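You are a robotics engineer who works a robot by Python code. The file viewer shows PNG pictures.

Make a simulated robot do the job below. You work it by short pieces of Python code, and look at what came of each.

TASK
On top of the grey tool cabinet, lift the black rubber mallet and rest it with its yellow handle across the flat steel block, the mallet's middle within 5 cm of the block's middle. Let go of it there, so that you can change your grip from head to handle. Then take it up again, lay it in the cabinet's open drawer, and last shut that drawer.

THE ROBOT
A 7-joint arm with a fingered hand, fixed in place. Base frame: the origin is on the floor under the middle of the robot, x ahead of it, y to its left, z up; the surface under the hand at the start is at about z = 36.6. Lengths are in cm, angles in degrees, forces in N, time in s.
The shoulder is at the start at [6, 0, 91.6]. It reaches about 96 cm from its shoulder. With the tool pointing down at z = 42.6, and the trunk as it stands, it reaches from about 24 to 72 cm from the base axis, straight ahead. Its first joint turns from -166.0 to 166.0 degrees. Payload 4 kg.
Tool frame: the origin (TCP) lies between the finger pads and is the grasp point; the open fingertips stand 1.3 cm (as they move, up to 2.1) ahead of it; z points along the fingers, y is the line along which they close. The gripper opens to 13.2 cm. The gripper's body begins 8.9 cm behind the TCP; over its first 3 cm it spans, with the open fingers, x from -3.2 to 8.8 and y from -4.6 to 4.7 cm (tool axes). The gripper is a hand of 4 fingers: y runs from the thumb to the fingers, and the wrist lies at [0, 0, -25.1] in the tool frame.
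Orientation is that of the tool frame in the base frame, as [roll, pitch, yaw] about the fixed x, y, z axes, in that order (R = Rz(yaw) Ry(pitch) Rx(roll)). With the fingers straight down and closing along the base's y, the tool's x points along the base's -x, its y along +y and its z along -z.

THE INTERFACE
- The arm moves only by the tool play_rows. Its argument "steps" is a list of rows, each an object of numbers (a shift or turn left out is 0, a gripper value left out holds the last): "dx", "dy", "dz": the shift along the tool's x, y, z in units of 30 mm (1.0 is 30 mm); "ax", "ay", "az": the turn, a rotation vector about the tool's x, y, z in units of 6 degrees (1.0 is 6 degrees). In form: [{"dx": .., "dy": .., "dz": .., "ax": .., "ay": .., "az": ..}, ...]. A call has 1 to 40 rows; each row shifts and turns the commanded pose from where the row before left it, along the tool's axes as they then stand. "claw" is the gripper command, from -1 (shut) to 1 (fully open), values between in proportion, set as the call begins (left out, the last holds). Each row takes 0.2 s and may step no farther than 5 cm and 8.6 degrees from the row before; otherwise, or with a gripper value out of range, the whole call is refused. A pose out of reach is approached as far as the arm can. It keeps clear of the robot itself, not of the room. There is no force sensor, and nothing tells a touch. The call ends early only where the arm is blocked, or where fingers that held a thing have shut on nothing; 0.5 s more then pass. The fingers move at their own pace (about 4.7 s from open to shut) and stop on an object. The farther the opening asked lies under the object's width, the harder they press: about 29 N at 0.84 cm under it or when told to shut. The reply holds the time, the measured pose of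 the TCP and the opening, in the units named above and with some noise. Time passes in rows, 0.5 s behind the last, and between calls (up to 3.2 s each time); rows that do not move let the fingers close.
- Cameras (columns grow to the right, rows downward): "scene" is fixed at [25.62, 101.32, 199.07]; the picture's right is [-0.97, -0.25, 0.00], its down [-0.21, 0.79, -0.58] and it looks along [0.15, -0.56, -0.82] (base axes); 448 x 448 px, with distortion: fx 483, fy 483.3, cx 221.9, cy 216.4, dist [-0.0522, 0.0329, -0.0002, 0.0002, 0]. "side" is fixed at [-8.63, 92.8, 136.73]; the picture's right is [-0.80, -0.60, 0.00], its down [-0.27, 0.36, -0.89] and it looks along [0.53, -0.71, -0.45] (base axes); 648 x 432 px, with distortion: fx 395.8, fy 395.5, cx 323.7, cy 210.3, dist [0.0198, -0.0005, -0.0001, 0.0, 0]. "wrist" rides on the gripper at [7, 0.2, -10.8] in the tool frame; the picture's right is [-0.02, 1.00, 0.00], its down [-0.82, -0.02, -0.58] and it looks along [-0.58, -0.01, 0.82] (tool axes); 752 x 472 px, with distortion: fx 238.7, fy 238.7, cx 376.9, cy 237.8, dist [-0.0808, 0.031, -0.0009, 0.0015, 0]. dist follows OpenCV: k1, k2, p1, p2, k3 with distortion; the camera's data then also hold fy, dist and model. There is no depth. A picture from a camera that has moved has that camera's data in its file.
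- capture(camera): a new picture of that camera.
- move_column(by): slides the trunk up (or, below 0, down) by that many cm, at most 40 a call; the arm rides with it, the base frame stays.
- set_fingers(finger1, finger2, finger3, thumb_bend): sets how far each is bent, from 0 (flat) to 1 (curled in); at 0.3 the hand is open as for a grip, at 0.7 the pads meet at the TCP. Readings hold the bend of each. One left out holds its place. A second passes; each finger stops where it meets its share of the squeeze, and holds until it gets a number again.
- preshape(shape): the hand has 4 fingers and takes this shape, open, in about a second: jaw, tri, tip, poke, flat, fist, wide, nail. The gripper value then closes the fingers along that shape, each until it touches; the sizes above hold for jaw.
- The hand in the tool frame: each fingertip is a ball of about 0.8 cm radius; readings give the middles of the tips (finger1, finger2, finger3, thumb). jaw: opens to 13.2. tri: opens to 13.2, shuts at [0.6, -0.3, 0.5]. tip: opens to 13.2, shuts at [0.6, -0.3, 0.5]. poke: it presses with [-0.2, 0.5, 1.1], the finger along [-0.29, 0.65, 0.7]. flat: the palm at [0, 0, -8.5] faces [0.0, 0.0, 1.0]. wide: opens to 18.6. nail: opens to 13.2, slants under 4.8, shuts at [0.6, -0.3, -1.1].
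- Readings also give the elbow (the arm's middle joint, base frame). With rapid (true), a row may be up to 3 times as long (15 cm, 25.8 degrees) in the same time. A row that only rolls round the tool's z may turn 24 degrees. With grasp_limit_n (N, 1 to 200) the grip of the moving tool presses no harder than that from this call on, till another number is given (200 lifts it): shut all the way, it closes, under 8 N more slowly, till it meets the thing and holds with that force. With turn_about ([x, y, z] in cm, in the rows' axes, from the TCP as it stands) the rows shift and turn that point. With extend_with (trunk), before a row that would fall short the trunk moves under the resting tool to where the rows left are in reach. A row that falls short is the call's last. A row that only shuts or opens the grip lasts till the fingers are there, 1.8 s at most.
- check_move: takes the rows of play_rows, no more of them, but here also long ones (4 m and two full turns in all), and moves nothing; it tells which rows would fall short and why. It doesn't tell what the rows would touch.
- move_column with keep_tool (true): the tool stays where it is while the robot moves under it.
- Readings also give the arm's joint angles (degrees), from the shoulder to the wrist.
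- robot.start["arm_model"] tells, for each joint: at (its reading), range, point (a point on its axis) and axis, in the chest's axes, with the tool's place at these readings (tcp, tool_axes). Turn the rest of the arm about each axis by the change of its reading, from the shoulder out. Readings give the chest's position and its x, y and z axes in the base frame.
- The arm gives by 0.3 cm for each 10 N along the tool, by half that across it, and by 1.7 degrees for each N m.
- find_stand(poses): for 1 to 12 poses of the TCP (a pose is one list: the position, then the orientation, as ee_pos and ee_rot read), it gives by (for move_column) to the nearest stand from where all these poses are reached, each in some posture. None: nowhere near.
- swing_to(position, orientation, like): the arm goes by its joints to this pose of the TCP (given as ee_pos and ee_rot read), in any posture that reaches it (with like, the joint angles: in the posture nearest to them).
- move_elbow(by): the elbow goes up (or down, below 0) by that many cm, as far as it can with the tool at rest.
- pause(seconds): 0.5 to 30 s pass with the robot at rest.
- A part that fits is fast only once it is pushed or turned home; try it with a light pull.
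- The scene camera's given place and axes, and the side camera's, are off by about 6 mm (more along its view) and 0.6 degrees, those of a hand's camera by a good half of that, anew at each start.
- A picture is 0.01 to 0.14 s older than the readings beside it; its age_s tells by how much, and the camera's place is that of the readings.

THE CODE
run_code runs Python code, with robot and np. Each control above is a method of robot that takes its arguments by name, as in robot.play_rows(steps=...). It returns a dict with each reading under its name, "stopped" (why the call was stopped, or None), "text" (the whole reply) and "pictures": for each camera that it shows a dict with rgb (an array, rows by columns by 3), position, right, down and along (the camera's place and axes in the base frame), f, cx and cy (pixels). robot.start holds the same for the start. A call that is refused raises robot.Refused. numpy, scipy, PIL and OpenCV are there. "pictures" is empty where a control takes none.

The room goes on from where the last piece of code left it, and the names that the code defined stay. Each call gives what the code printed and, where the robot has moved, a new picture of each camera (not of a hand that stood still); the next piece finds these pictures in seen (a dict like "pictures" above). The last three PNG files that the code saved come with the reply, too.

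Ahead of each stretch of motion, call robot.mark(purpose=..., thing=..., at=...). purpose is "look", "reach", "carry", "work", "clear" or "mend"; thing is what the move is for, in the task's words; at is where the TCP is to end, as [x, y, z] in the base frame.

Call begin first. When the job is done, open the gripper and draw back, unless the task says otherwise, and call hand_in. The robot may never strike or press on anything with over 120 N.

Request:
begin()

```text
The code runs in /workdir/runs/start0.
time: 0.0
ee_pos: [35.54, 14.27, 119.85]
ee_rot: [180.0, -0.1, -180.0]
finger_gap: 13.19
shape: jaw
bend: [0.3, 0.3, 0.3, 0.3]
fingertips: [[1.83, 7.39, 0.51], [-1.84, 7.37, 0.51], [-1.85, -7.43, 0.49], [1.8, -7.41, 0.5]]
joint angles: [-19.7, 0.3, 6.1, 66.5, 0.0, 113.3, -64.2]
elbow: [9.76, 1.64, 128.71]
trunk travel left (down, up): [-36.1, 22.9]
chest position: [0.06, 0.02, 91.61]
chest axes: [[1.0, 0.0004, -0.0001], [-0.0004, 1.0, -0.0001], [0.0001, 0.0001, 1.0]]
at 0 s; pictures: scene, wrist, side
```

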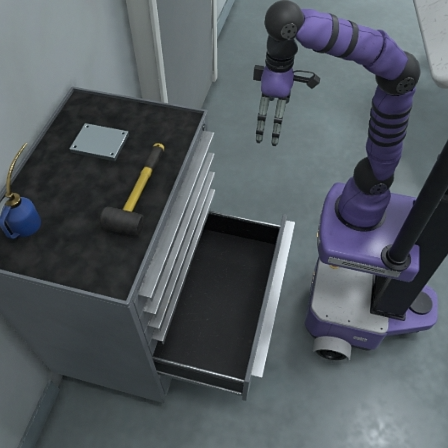

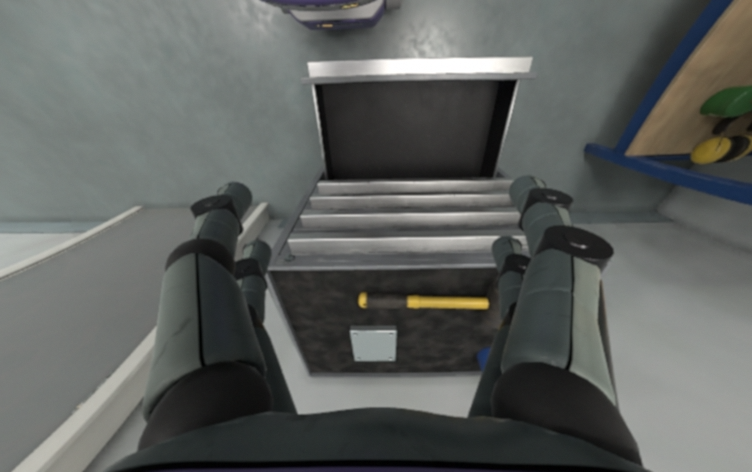

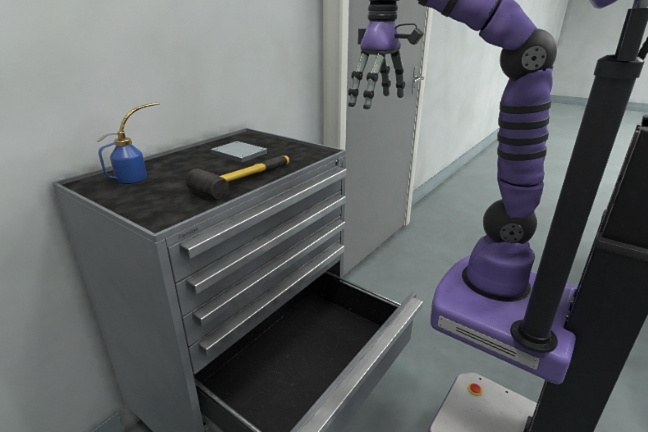

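```python
import cv2, json
from PIL import Image
S=robot.start
print(S.keys())
for k,v in S.items():
    if k not in('pictures',): print(k, v)
for c,p in S['pictures'].items():
    print(c,{k:(v if k!='rgb' else v.shape) for k,v in p.items()})
def up(p,name,box=None,s=3):
    im=p['rgb']
    if box: im=im[box[1]:box[3],box[0]:box[2]]
    im=cv2.resize(np.ascontiguousarray(im),None,fx=s,fy=s,interpolation=cv2.INTER_CUBIC)
    Image.fromarray(im).save(name)
up(S['pictures']['scene'],'scene.png',s=3)
up(S['pictures']['side'],'side.png',s=2.5)
up(S['pictures']['wrist'],'wrist.png',s=2)
```

```text
dict_keys(['stopped', 'text', 'time', 'ee_pos', 'ee_rot', 'finger_gap', 'shape', 'bend', 'fingertips', 'joint angles', 'elbow', 'trunk travel left (down, up)', 'chest position', 'chest axes', 'pictures', 'arm_model'])
stopped None
text time: 0.0
ee_pos: [35.54, 14.27, 119.85]
ee_rot: [180.0, -0.1, -180.0]
finger_gap: 13.19
shape: jaw
bend: [0.3, 0.3, 0.3, 0.3]
fingertips: [[1.83, 7.39, 0.51], [-1.84, 7.37, 0.51], [-1.85, -7.43, 0.49], [1.8, -7.41, 0.5]]
joint angles: [-19.7, 0.3, 6.1, 66.5, 0.0, 113.3, -64.2]
elbow: [9.76, 1.64, 128.71]
trunk travel left (down, up): [-36.1, 22.9]
chest position: [0.06, 0.02, 91.61]
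chest axes: [[1.0, 0.0004, -0.0001], [-0.0004, 1.0, -0.0001], [0.0001, 0.0001, 1.0]]
time 0.0
ee_pos [35.54, 14.27, 119.85]
ee_rot [180.0, -0.1, -180.0]
finger_gap 13.19
shape jaw
bend [0.3, 0.3, 0.3, 0.3]
fingertips [[1.83, 7.39, 0.51], [-1.84, 7.37, 0.51], [-1.85, -7.43, 0.49], [1.8, -7.41, 0.5]]
joint angles [-19.7, 0.3, 6.1, 66.5, 0.0, 113.3, -64.2]
elbow [9.76, 1.64, 128.71]
trunk travel left (down, up) [-36.1, 22.9]
chest position [0.06, 0.02, 91.61]
chest axes [[1.0, 0.0004, -0.0001], [-0.0004, 1.0, -0.0001], [0.0001, 0.0001, 1.0]]
arm_model {'at': [-19.7, 0.29, 6.09, 66.46, -0.04, 113.25, -64.24], 'range': [[-164.0, 164.0], [-84.0, 118.0], [-147.0, 147.0], [2.0, 147.0], [-164.0, 164.0], [-115.0, 115.0], [-172.0, 172.0]], 'point': [[5.99, 0.0, -16.54], [5.99, -0.01, 0.02], [6.04, 0.01, 11.11], [9.54, 1.69, 36.96], [16.95, 5.27, 44.59], [35.54, 14.24, 53.46], [35.54, 14.24, 46.46]], 'axis': [[0.0001, 0.0001, -1.0], [-0.337, 0.9415, 0.0], [0.0047, 0.0017, 1.0], [-0.4351, 0.9004, 0.0005], [0.8273, 0.3995, 0.3949], [-0.4348, 0.9005, -0.0001], [0.0002, 0.0, -1.0]], 'slides': [False, False, False, False, False, False, False], 'tcp': [35.55, 14.24, 28.32], 'tool_axes': [[-1.0, -0.0003, -0.0002], [-0.0003, 1.0, 0.0], [0.0002, 0.0, -1.0]]}
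scene {'position': array([ 25.62, 101.32, 199.07]), 'right': array([-0.9678, -0.2517,  0.    ]), 'down': array([-0.2054,  0.7897, -0.5781]), 'along': array([ 0.1455, -0.5595, -0.816 ]), 'f': 483.0, 'cx': 221.9, 'cy': 216.4, 'fy': 483.3, 'dist': array([-0.0522,  0.0329, -0.0002,  0.0002,  0.    ]), 'model': 'radial', 'age_s': 0.05, 'rgb': (448, 448, 3)}
wrist {'position': array([ 28.55,  14.31, 130.65]), 'right': array([ 2.480e-02,  9.997e-01, -3.000e-04]), 'down': array([ 0.8167, -0.02  ,  0.5767]), 'along': array([ 0.5766, -0.0145, -0.817 ]), 'f': 238.7, 'cx': 376.9, 'cy': 237.8, 'fy': 238.7, 'dist': array([-0.0808,  0.031 , -0.0009,  0.0015,  0.    ]), 'model': 'radial', 'age_s': 0.056, 'rgb': (472, 752, 3)}
side {'position': array([ -8.63,  92.8 , 136.73]), 'right': array([-0.8013, -0.5983,  0.    ]), 'down': array([-0.2703,  0.3619, -0.8922]), 'along': array([ 0.5338, -0.7149, -0.4517]), 'f': 395.8, 'cx': 323.7, 'cy': 210.3, 'fy': 395.5, 'dist': array([ 0.0198, -0.0005, -0.0001,  0.    ,  0.    ]), 'model': 'radial', 'age_s': 0.065, 'rgb': (432, 648, 3)}
at 0 s; pictures: scene.png, side.png, wrist.png
```

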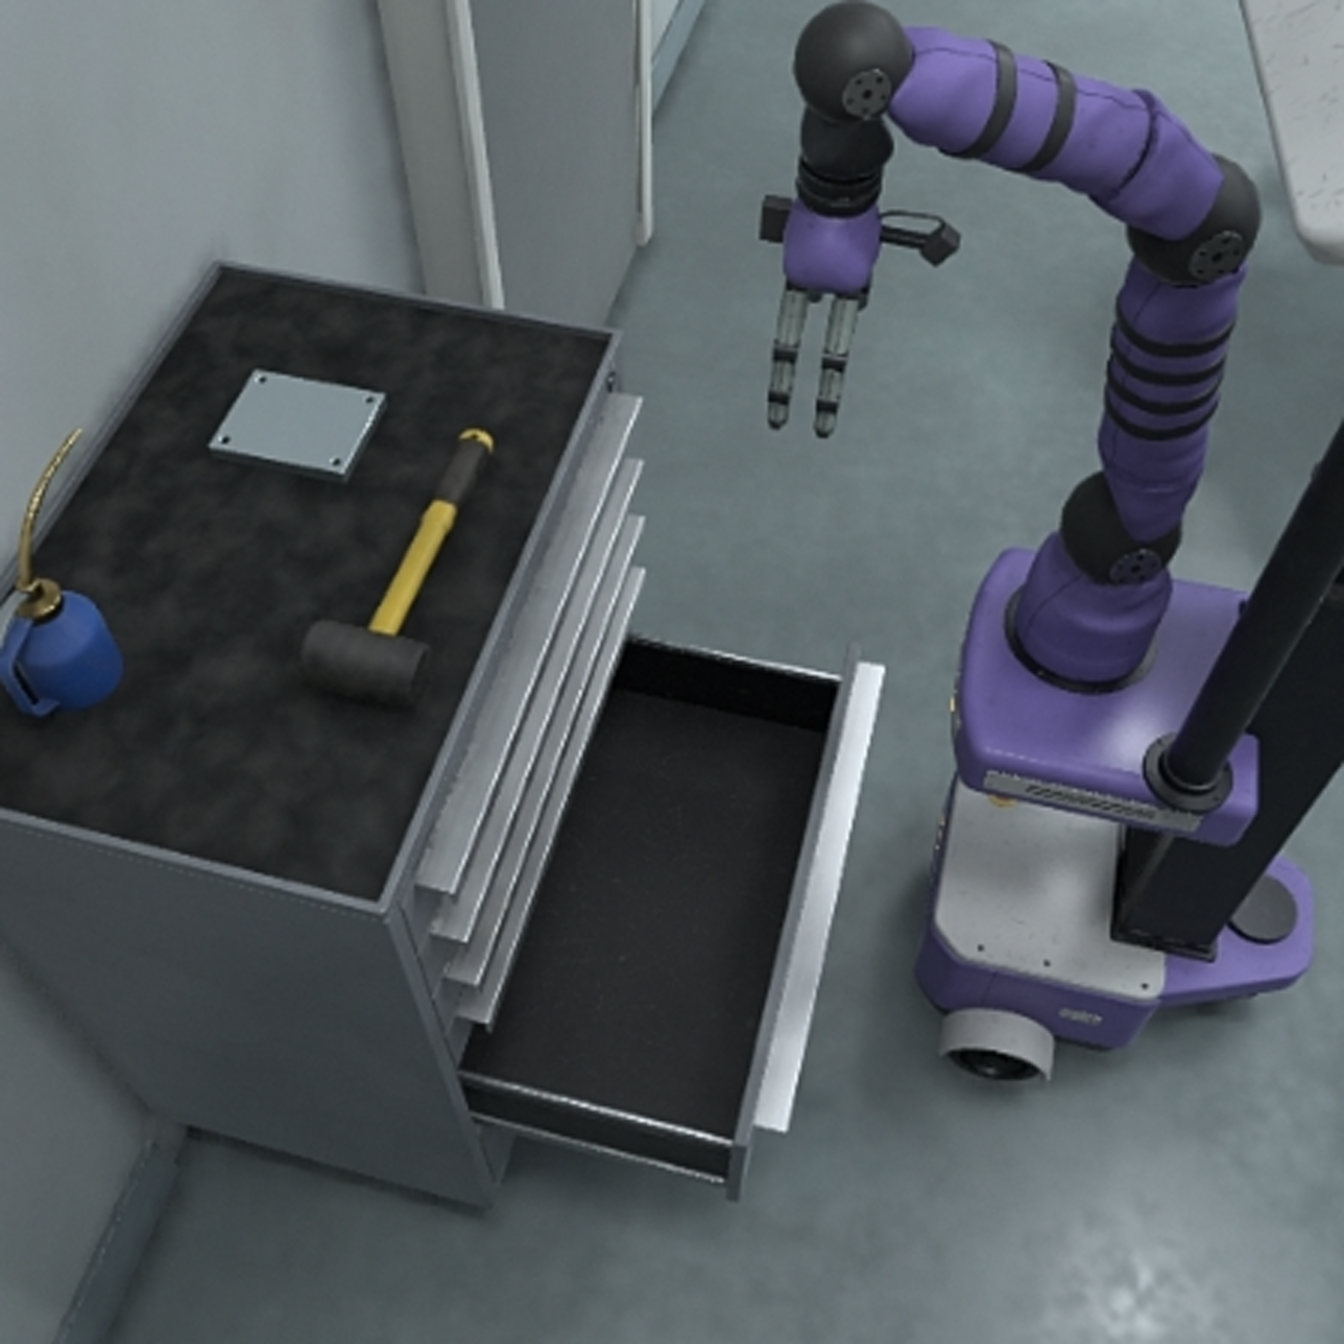

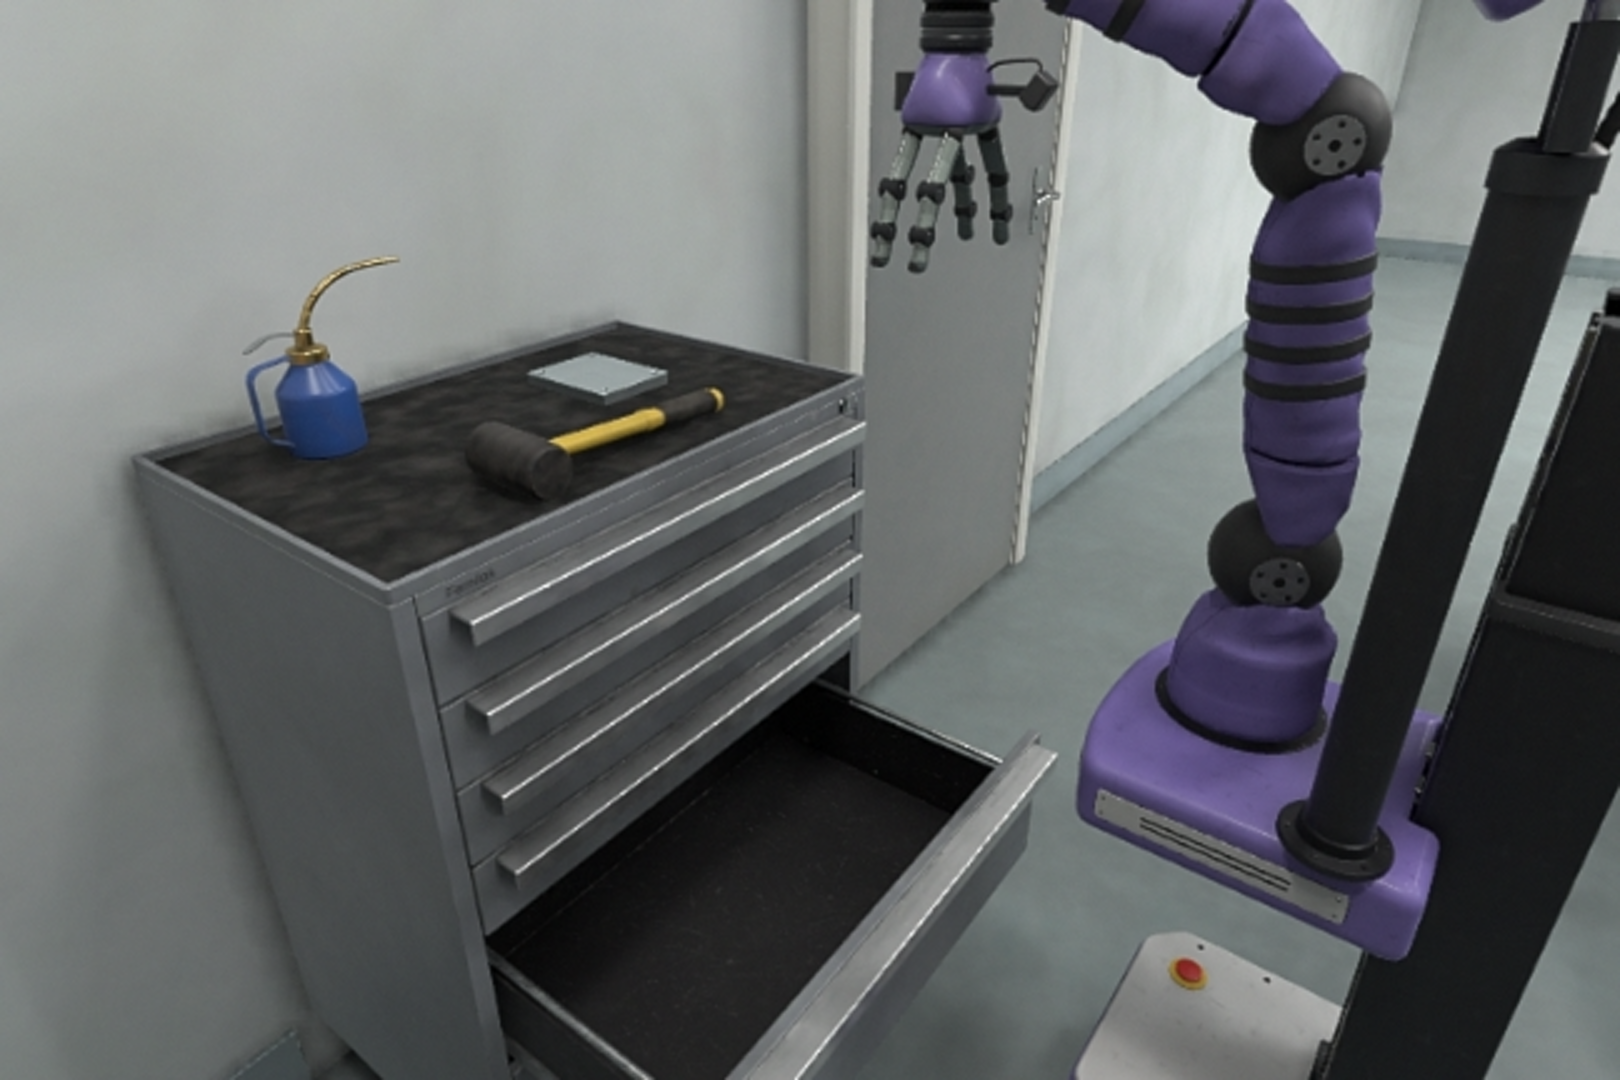

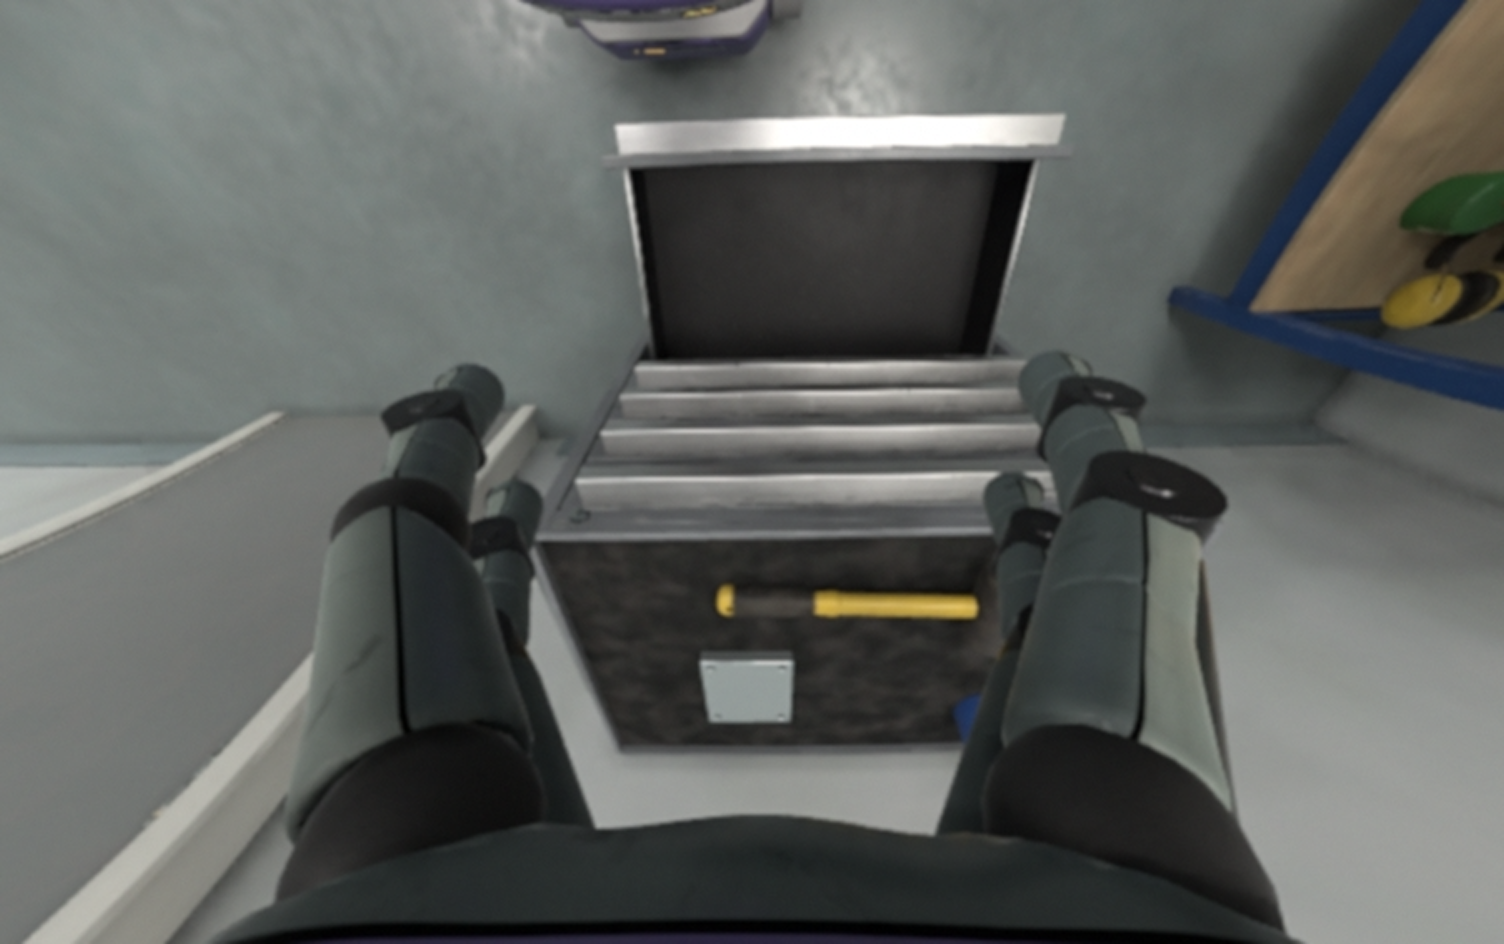

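```python
from scipy.spatial.transform import Rotation as Rot
def K(p): return np.array([[p['f'],0,p['cx']],[0,p.get('fy',p['f']),p['cy']],[0,0,1.]])
def Rc(p): return np.array([p['right'],p['down'],p['along']],float)
def ray(p,u,v):
    n=cv2.undistortPointsIter(np.array([[[u,v]]],float),K(p),np.array(p['dist'],float),None,None,(3,100,1e-9))[0,0]
    d=Rc(p).T@np.array([n[0],n[1],1]); return np.array(p['position'],float),d/np.linalg.norm(d)
def proj(p,X):
    X=np.atleast_2d(np.array(X,float)); Y=(X-p['position'])@Rc(p).T
    return cv2.projectPoints(Y,np.zeros(3),np.zeros(3),K(p),np.array(p['dist'],float))[0][:,0]
def onz(p,u,v,z):
    o,d=ray(p,u,v); return o+d*(z-o[2])/d[2]
def tri(*obs):
    A=np.zeros((3,3));b=np.zeros(3);rs=[]
    for p,u,v in obs:
        o,d=ray(p,u,v);M=np.eye(3)-np.outer(d,d);A+=M;b+=M@o;rs.append((o,M))
    X=np.linalg.solve(A,b)
    return X.round(2),[round(float(np.linalg.norm(M@(X-o))),2) for o,M in rs]
def zoom(p,name,box,s=8,gamma=1.0,pts=None,step=10):
    im=p['rgb'][box[1]:box[3],box[0]:box[2]].astype(float)
    im=(255*(im/255)**gamma).astype(np.uint8)
    im=cv2.resize(im,None,fx=s,fy=s,interpolation=cv2.INTER_CUBIC)
    for u in range((box[0]//step+1)*step,box[2],step):
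        x=int((u-box[0]+.5)*s);cv2.line(im,(x,0),(x,8),(255,0,0),1);cv2.putText(im,str(u),(x-12,20),0,.4,(255,60,60),1)
    for v in range((box[1]//step+1)*step,box[3],step):
        y=int((v-box[1]+.5)*s);cv2.line(im,(0,y),(8,y),(255,0,0),1);cv2.putText(im,str(v),(10,y+4),0,.4,(255,60,60),1)
    if pts is not None:
        for u,v in proj(p,pts):
            cv2.circle(im,(int((u-box[0]+.5)*s),int((v-box[1]+.5)*s)),2,(0,255,0),-1)
    Image.fromarray(im).save(name)
def avg(cam,n=8):
    ps=[robot.capture(camera=cam)['pictures'][cam] for i in range(n)]
    p=dict(ps[0]);p['rgb']=np.mean([q['rgb'] for q in ps],0).round().astype(np.uint8);return p
sc0,sd0,wr0=avg('scene'),avg('side'),avg('wrist')
zoom(sc0,'a.png',(60,110,200,250),8,.7)
zoom(sd0,'b.png',(170,120,310,215),8,.7)
zoom(wr0,'c.png',(340,260,520,380),8,.7)
```

```text
at 0 s; pictures: a.png, b.png, c.png
```

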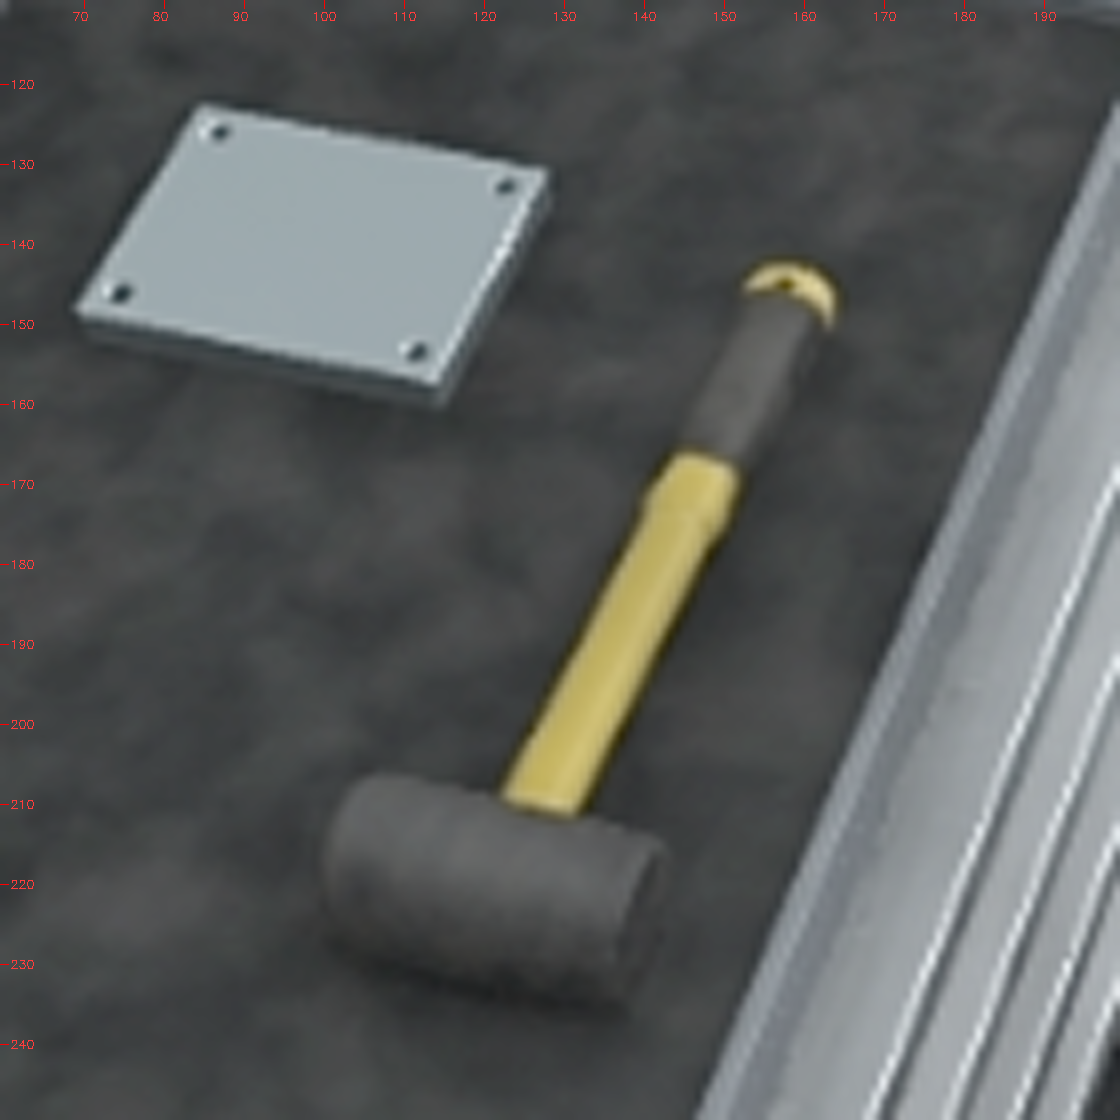

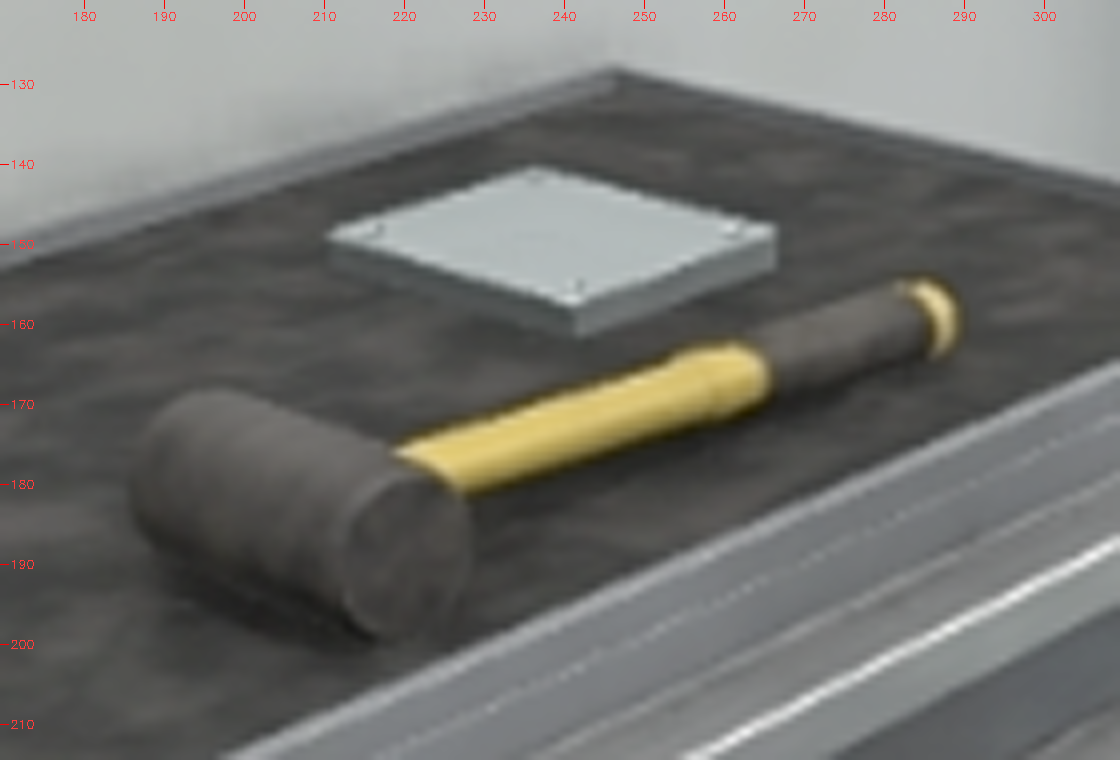

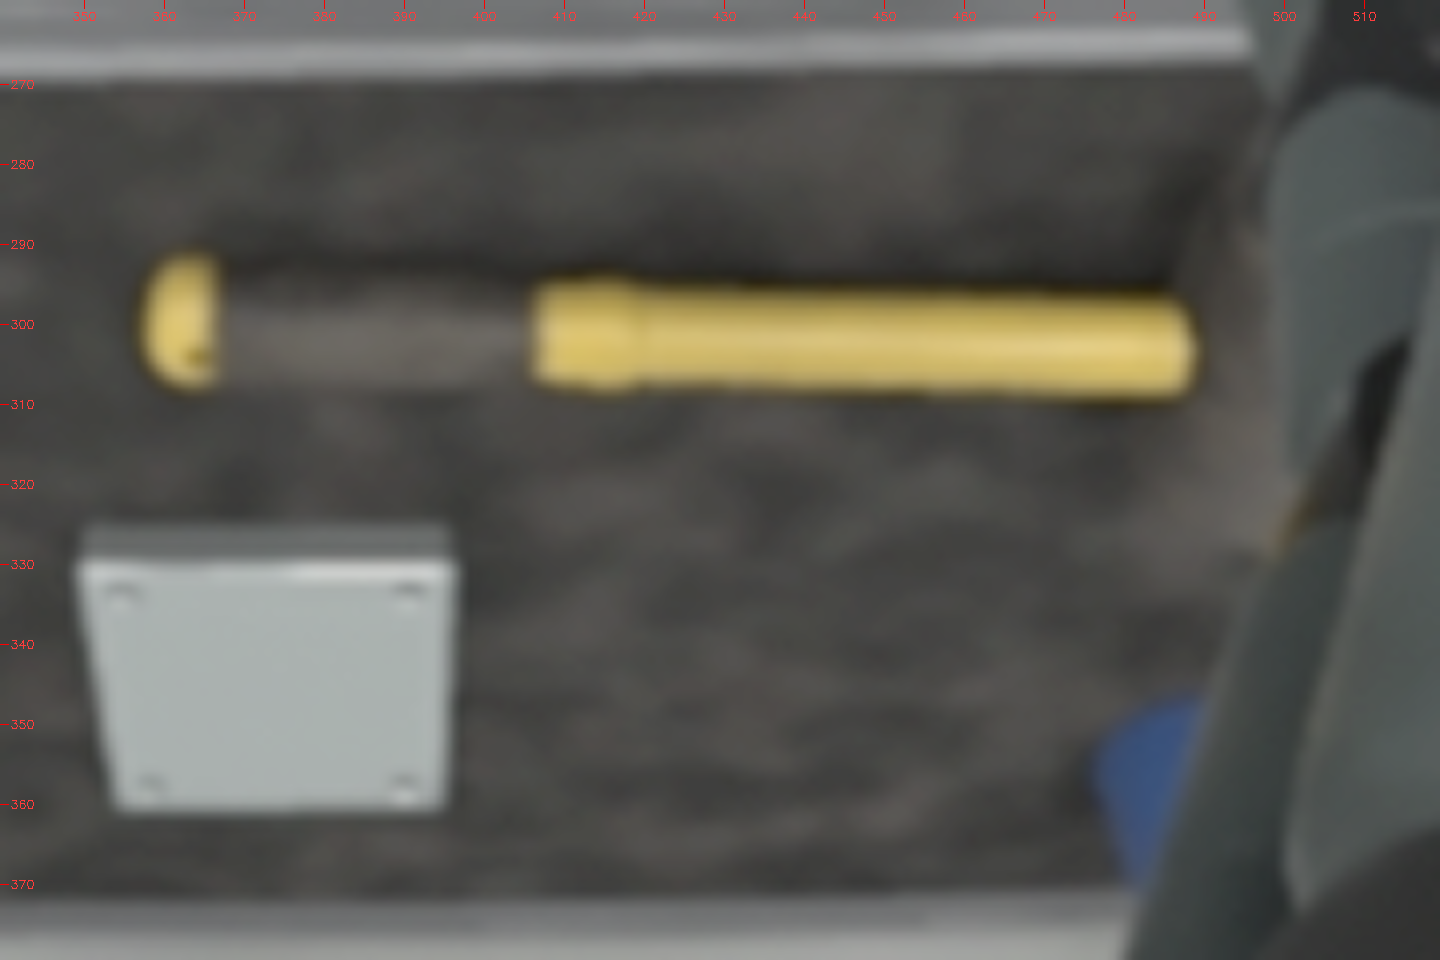

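```python
zoom(sc0,'a.png',(110,190,310,420),6,.7)
zoom(sd0,'b.png',(140,210,440,432),5,.7)
zoom(wr0,'c.png',(260,40,550,280),5,.8)
```

```text
at 0 s; pictures: a.png, b.png, c.png
```

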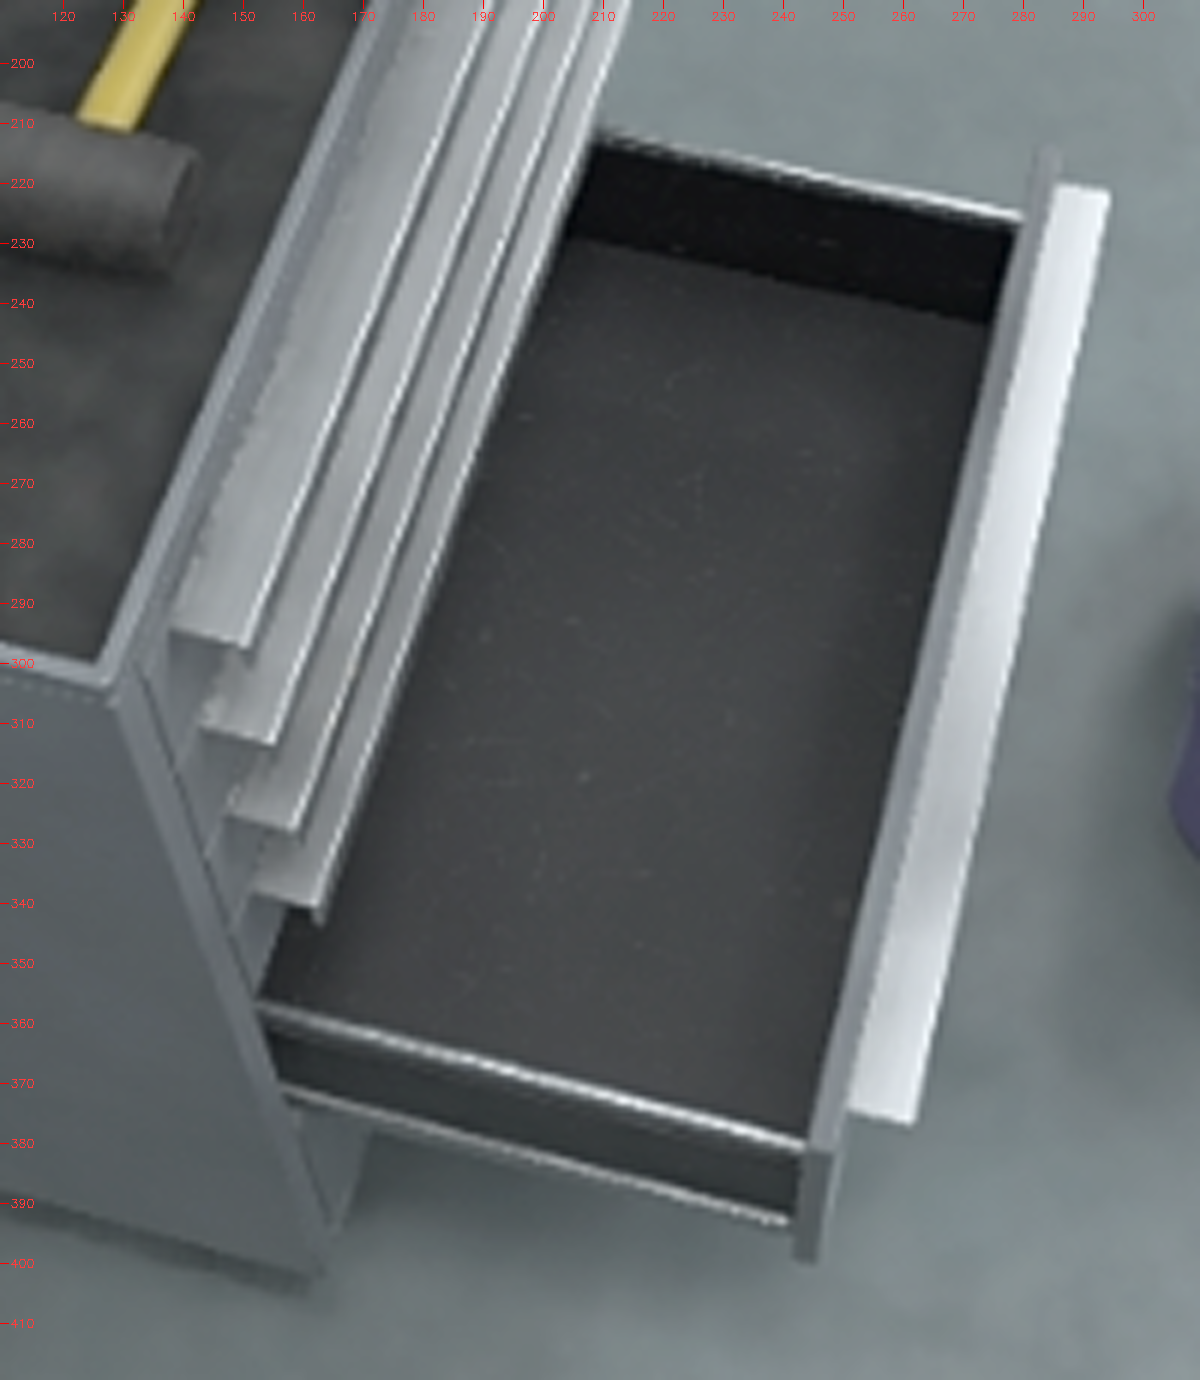

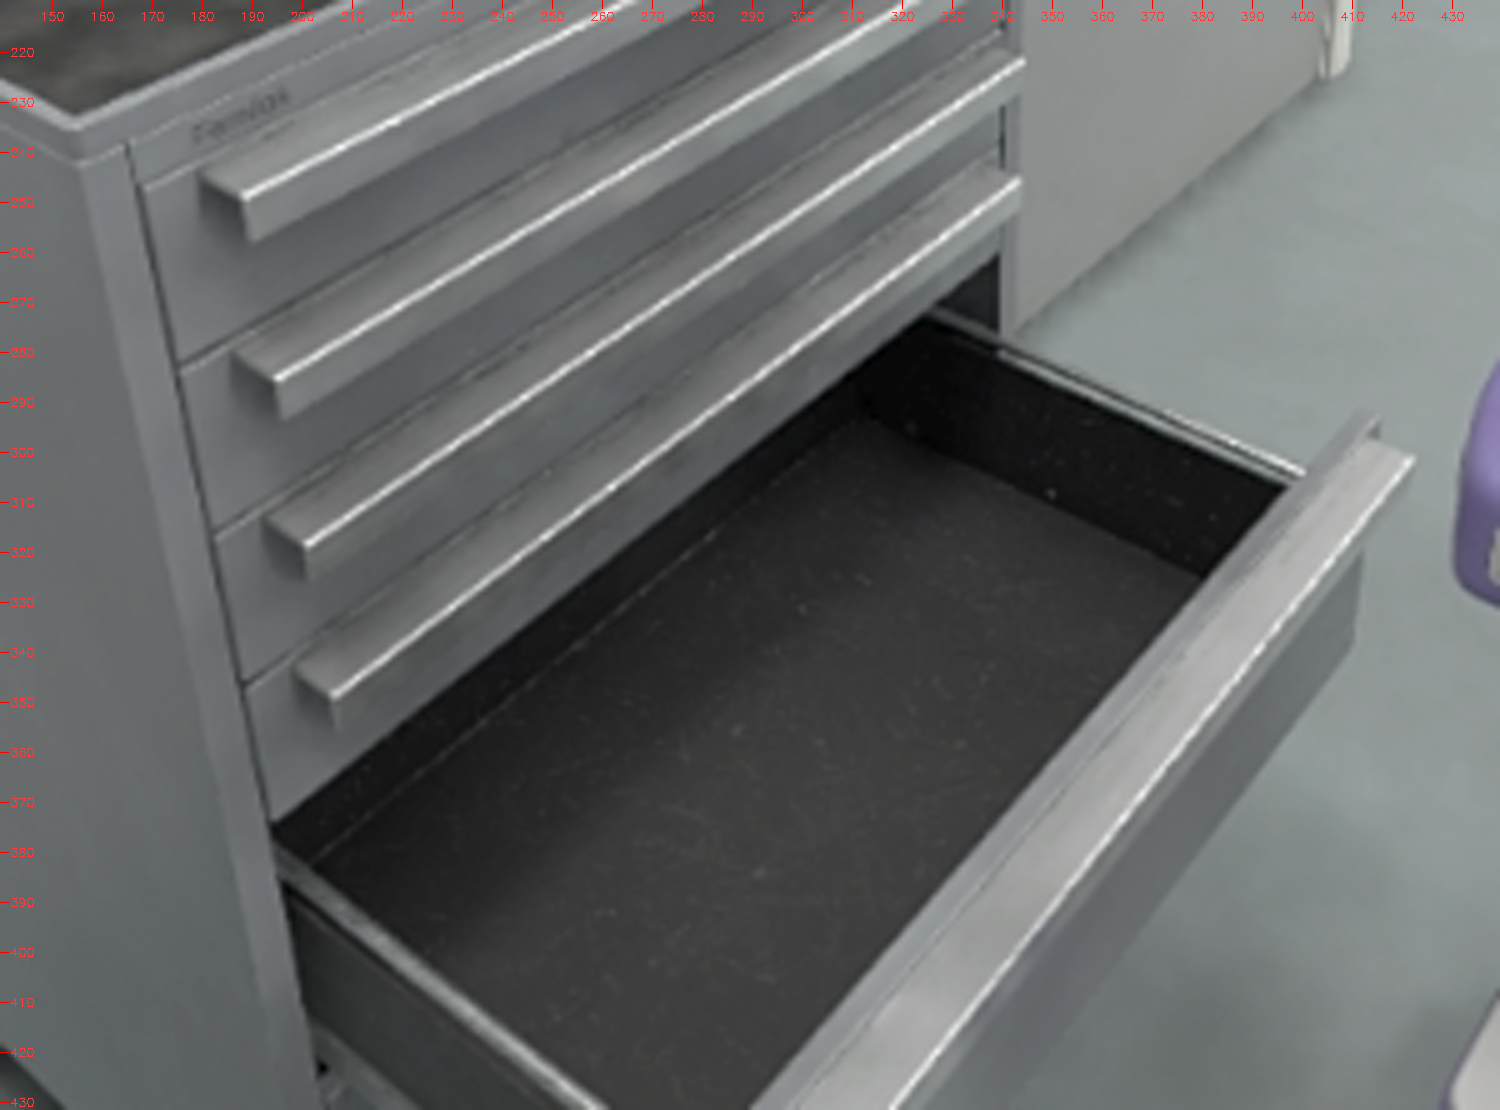

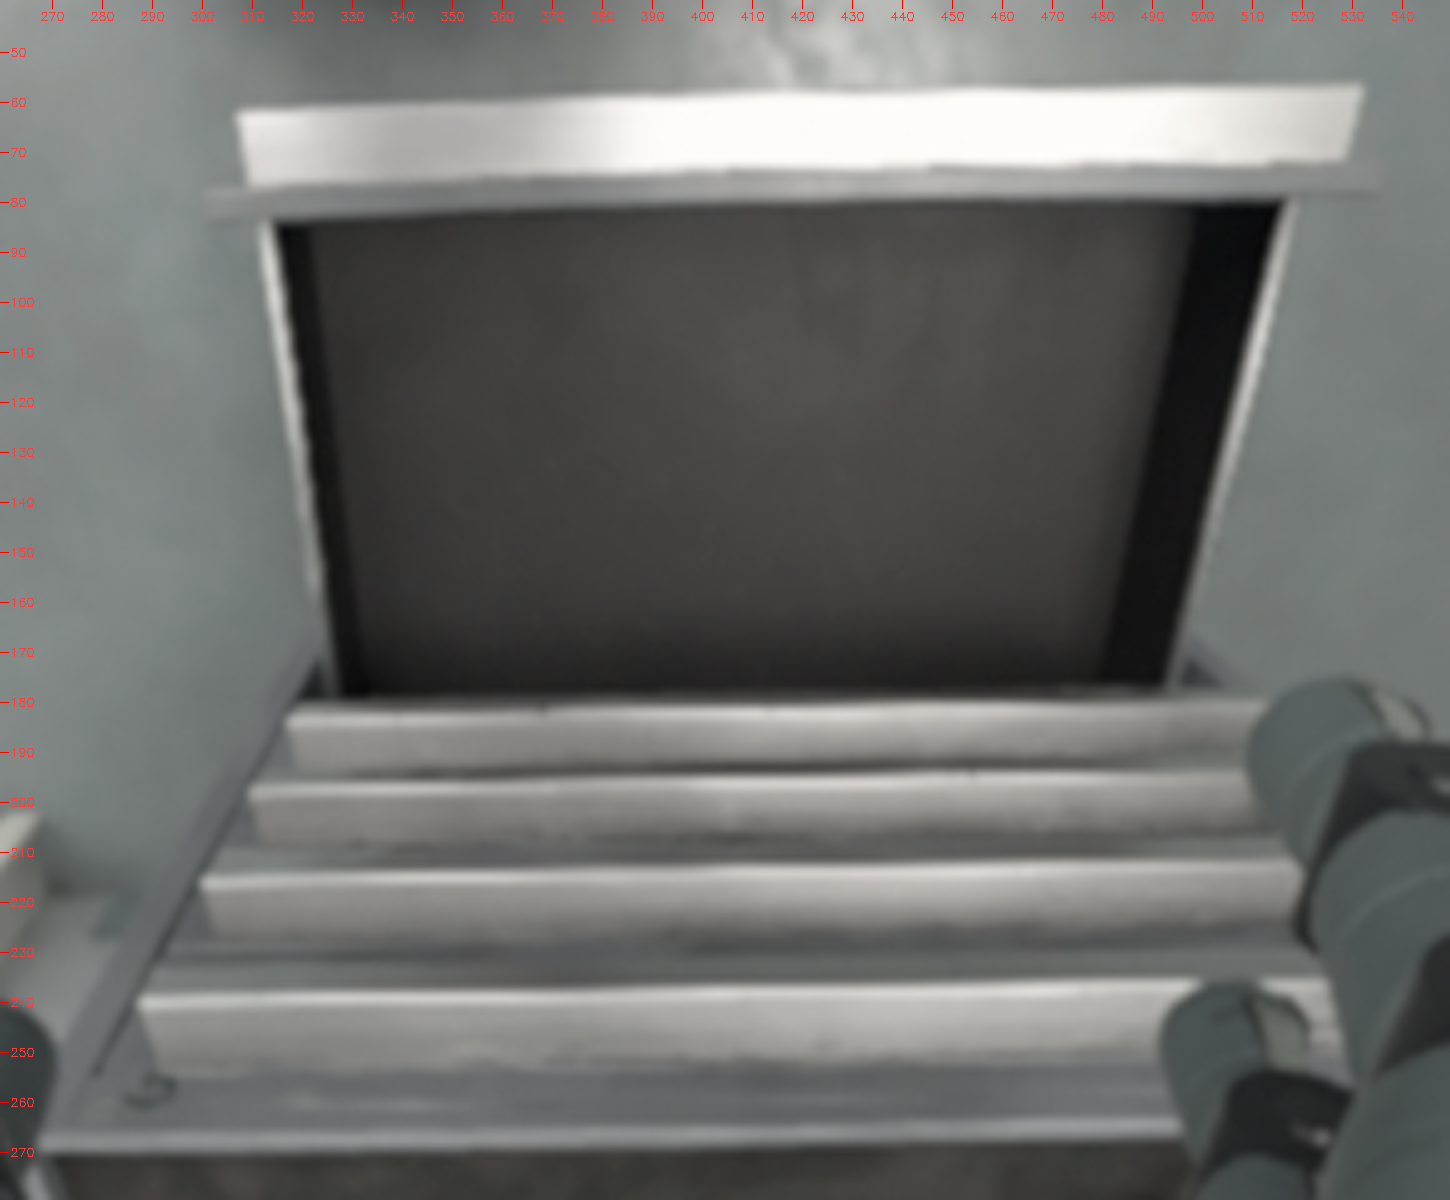

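```python
obs={
'b_fr':[(84.4,122.4),(236.5,140.1),(353.9,361)],
'b_nr':[(128.1,130.9),(266.8,148),(349,330.3)],
'b_nl':[(114.5,157.8),(241.6,157.8),(396.9,330.4)],
'b_fl':[(68.9,148.1),(210.1,148.9),(395.1,360.9)],
'dh_r':[(294.5,221.5),(422.3,301.3),(306.7,61.9)],
'dh_l':[(262,376.8),None,(532.3,56.3)],
'h1l':[(150.7,297.5),(188.1,248.9),None],
'h2l':[(155,313.5),(194.9,285.5),None],
'h3l':[(158.7,327.8),(200.7,318.9),None],
'h4l':[(162.2,340.7),(205.9,348.9),None],
'h1r':[(213.5,132.2),(345.5,169.1),(287.1,239.5)],
'h2r':[(213.8,153.2),(345.1,196.7),(299.5,215.7)],
'h3r':[(214.2,171.8),(344.3,221.7),(309.1,198.1)],
'h4r':[(214.5,189.2),(343.5,245.5),(316.9,183.1)],
'hole':[(157.7,145),None,(364,304)],
}
cams=[sc0,sd0,wr0]
for k,v in obs.items(): print(k,tri(*[(c,*o) for c,o in zip(cams,v) if o]))
def Rof(r): return Rot.from_euler('xyz',r,degrees=True).as_matrix()
tips=np.array(S['fingertips'])@Rof(S['ee_rot']).T+S['ee_pos']
print(tips, proj(sc0,tips),proj(sd0,tips),proj(wr0,tips))
zoom(sc0,'a.png',(240,90,300,155),12,1,tips)
zoom(sd0,'b.png',(340,55,415,120),12,1,tips)
zoom(wr0,'c.png',(180,160,580,290),4,1,tips)
```

```text
b_fr (array([93.04,  6.73, 97.21]), [1.17, 0.65, 0.65])
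b_nr (array([78.85,  6.76, 97.06]), [1.14, 0.68, 0.53])
b_nl (array([78.59, 18.05, 97.2 ]), [1.09, 0.79, 0.58])
b_fl (array([92.96, 17.95, 97.24]), [1.01, 0.65, 0.65])
dh_r (array([25.17, -3.65, 54.64]), [1.21, 0.74, 0.54])
dh_l (array([25.06, 55.6 , 53.48]), [0.0, 0.0])
h1l (array([54.91, 55.14, 92.89]), [0.89, 0.89])
h2l (array([54.93, 55.13, 83.59]), [0.93, 0.93])
h3l (array([54.97, 55.18, 74.25]), [0.96, 0.96])
h4l (array([54.87, 55.34, 65.22]), [1.01, 1.01])
h1r (array([55.45, -3.87, 92.02]), [1.06, 0.54, 0.58])
h2r (array([55.5 , -3.98, 82.4 ]), [1.13, 0.65, 0.55])
h3r (array([55.49, -3.9 , 73.18]), [1.15, 0.69, 0.53])
h4r (array([55.35, -3.73, 63.86]), [1.18, 0.75, 0.49])
hole (array([68.66, 10.91, 97.19]), [0.66, 0.66])
[[ 33.70911267  21.66       119.34319473]
 [ 37.37910708  21.64       119.33678937]
 [ 37.38914197   6.84       119.35677189]
 [ 33.73913008   6.86       119.35314235]] [[275.07680402 135.95040817]
 [259.46612151 133.01472544]
 [271.75183903  91.82533494]
 [286.21970046  94.38889192]] [[365.81129332 104.68177242]
 [350.86870077 102.46962529]
 [385.21362921  91.84631925]
 [399.11327749  93.5976652 ]] [[520.62970368 190.59567703]
 [501.28389826 246.62484996]
 [259.58045085 251.60922389]
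 [239.34345623 197.66671887]]
at 0 s; pictures: a.png, b.png, c.png
```

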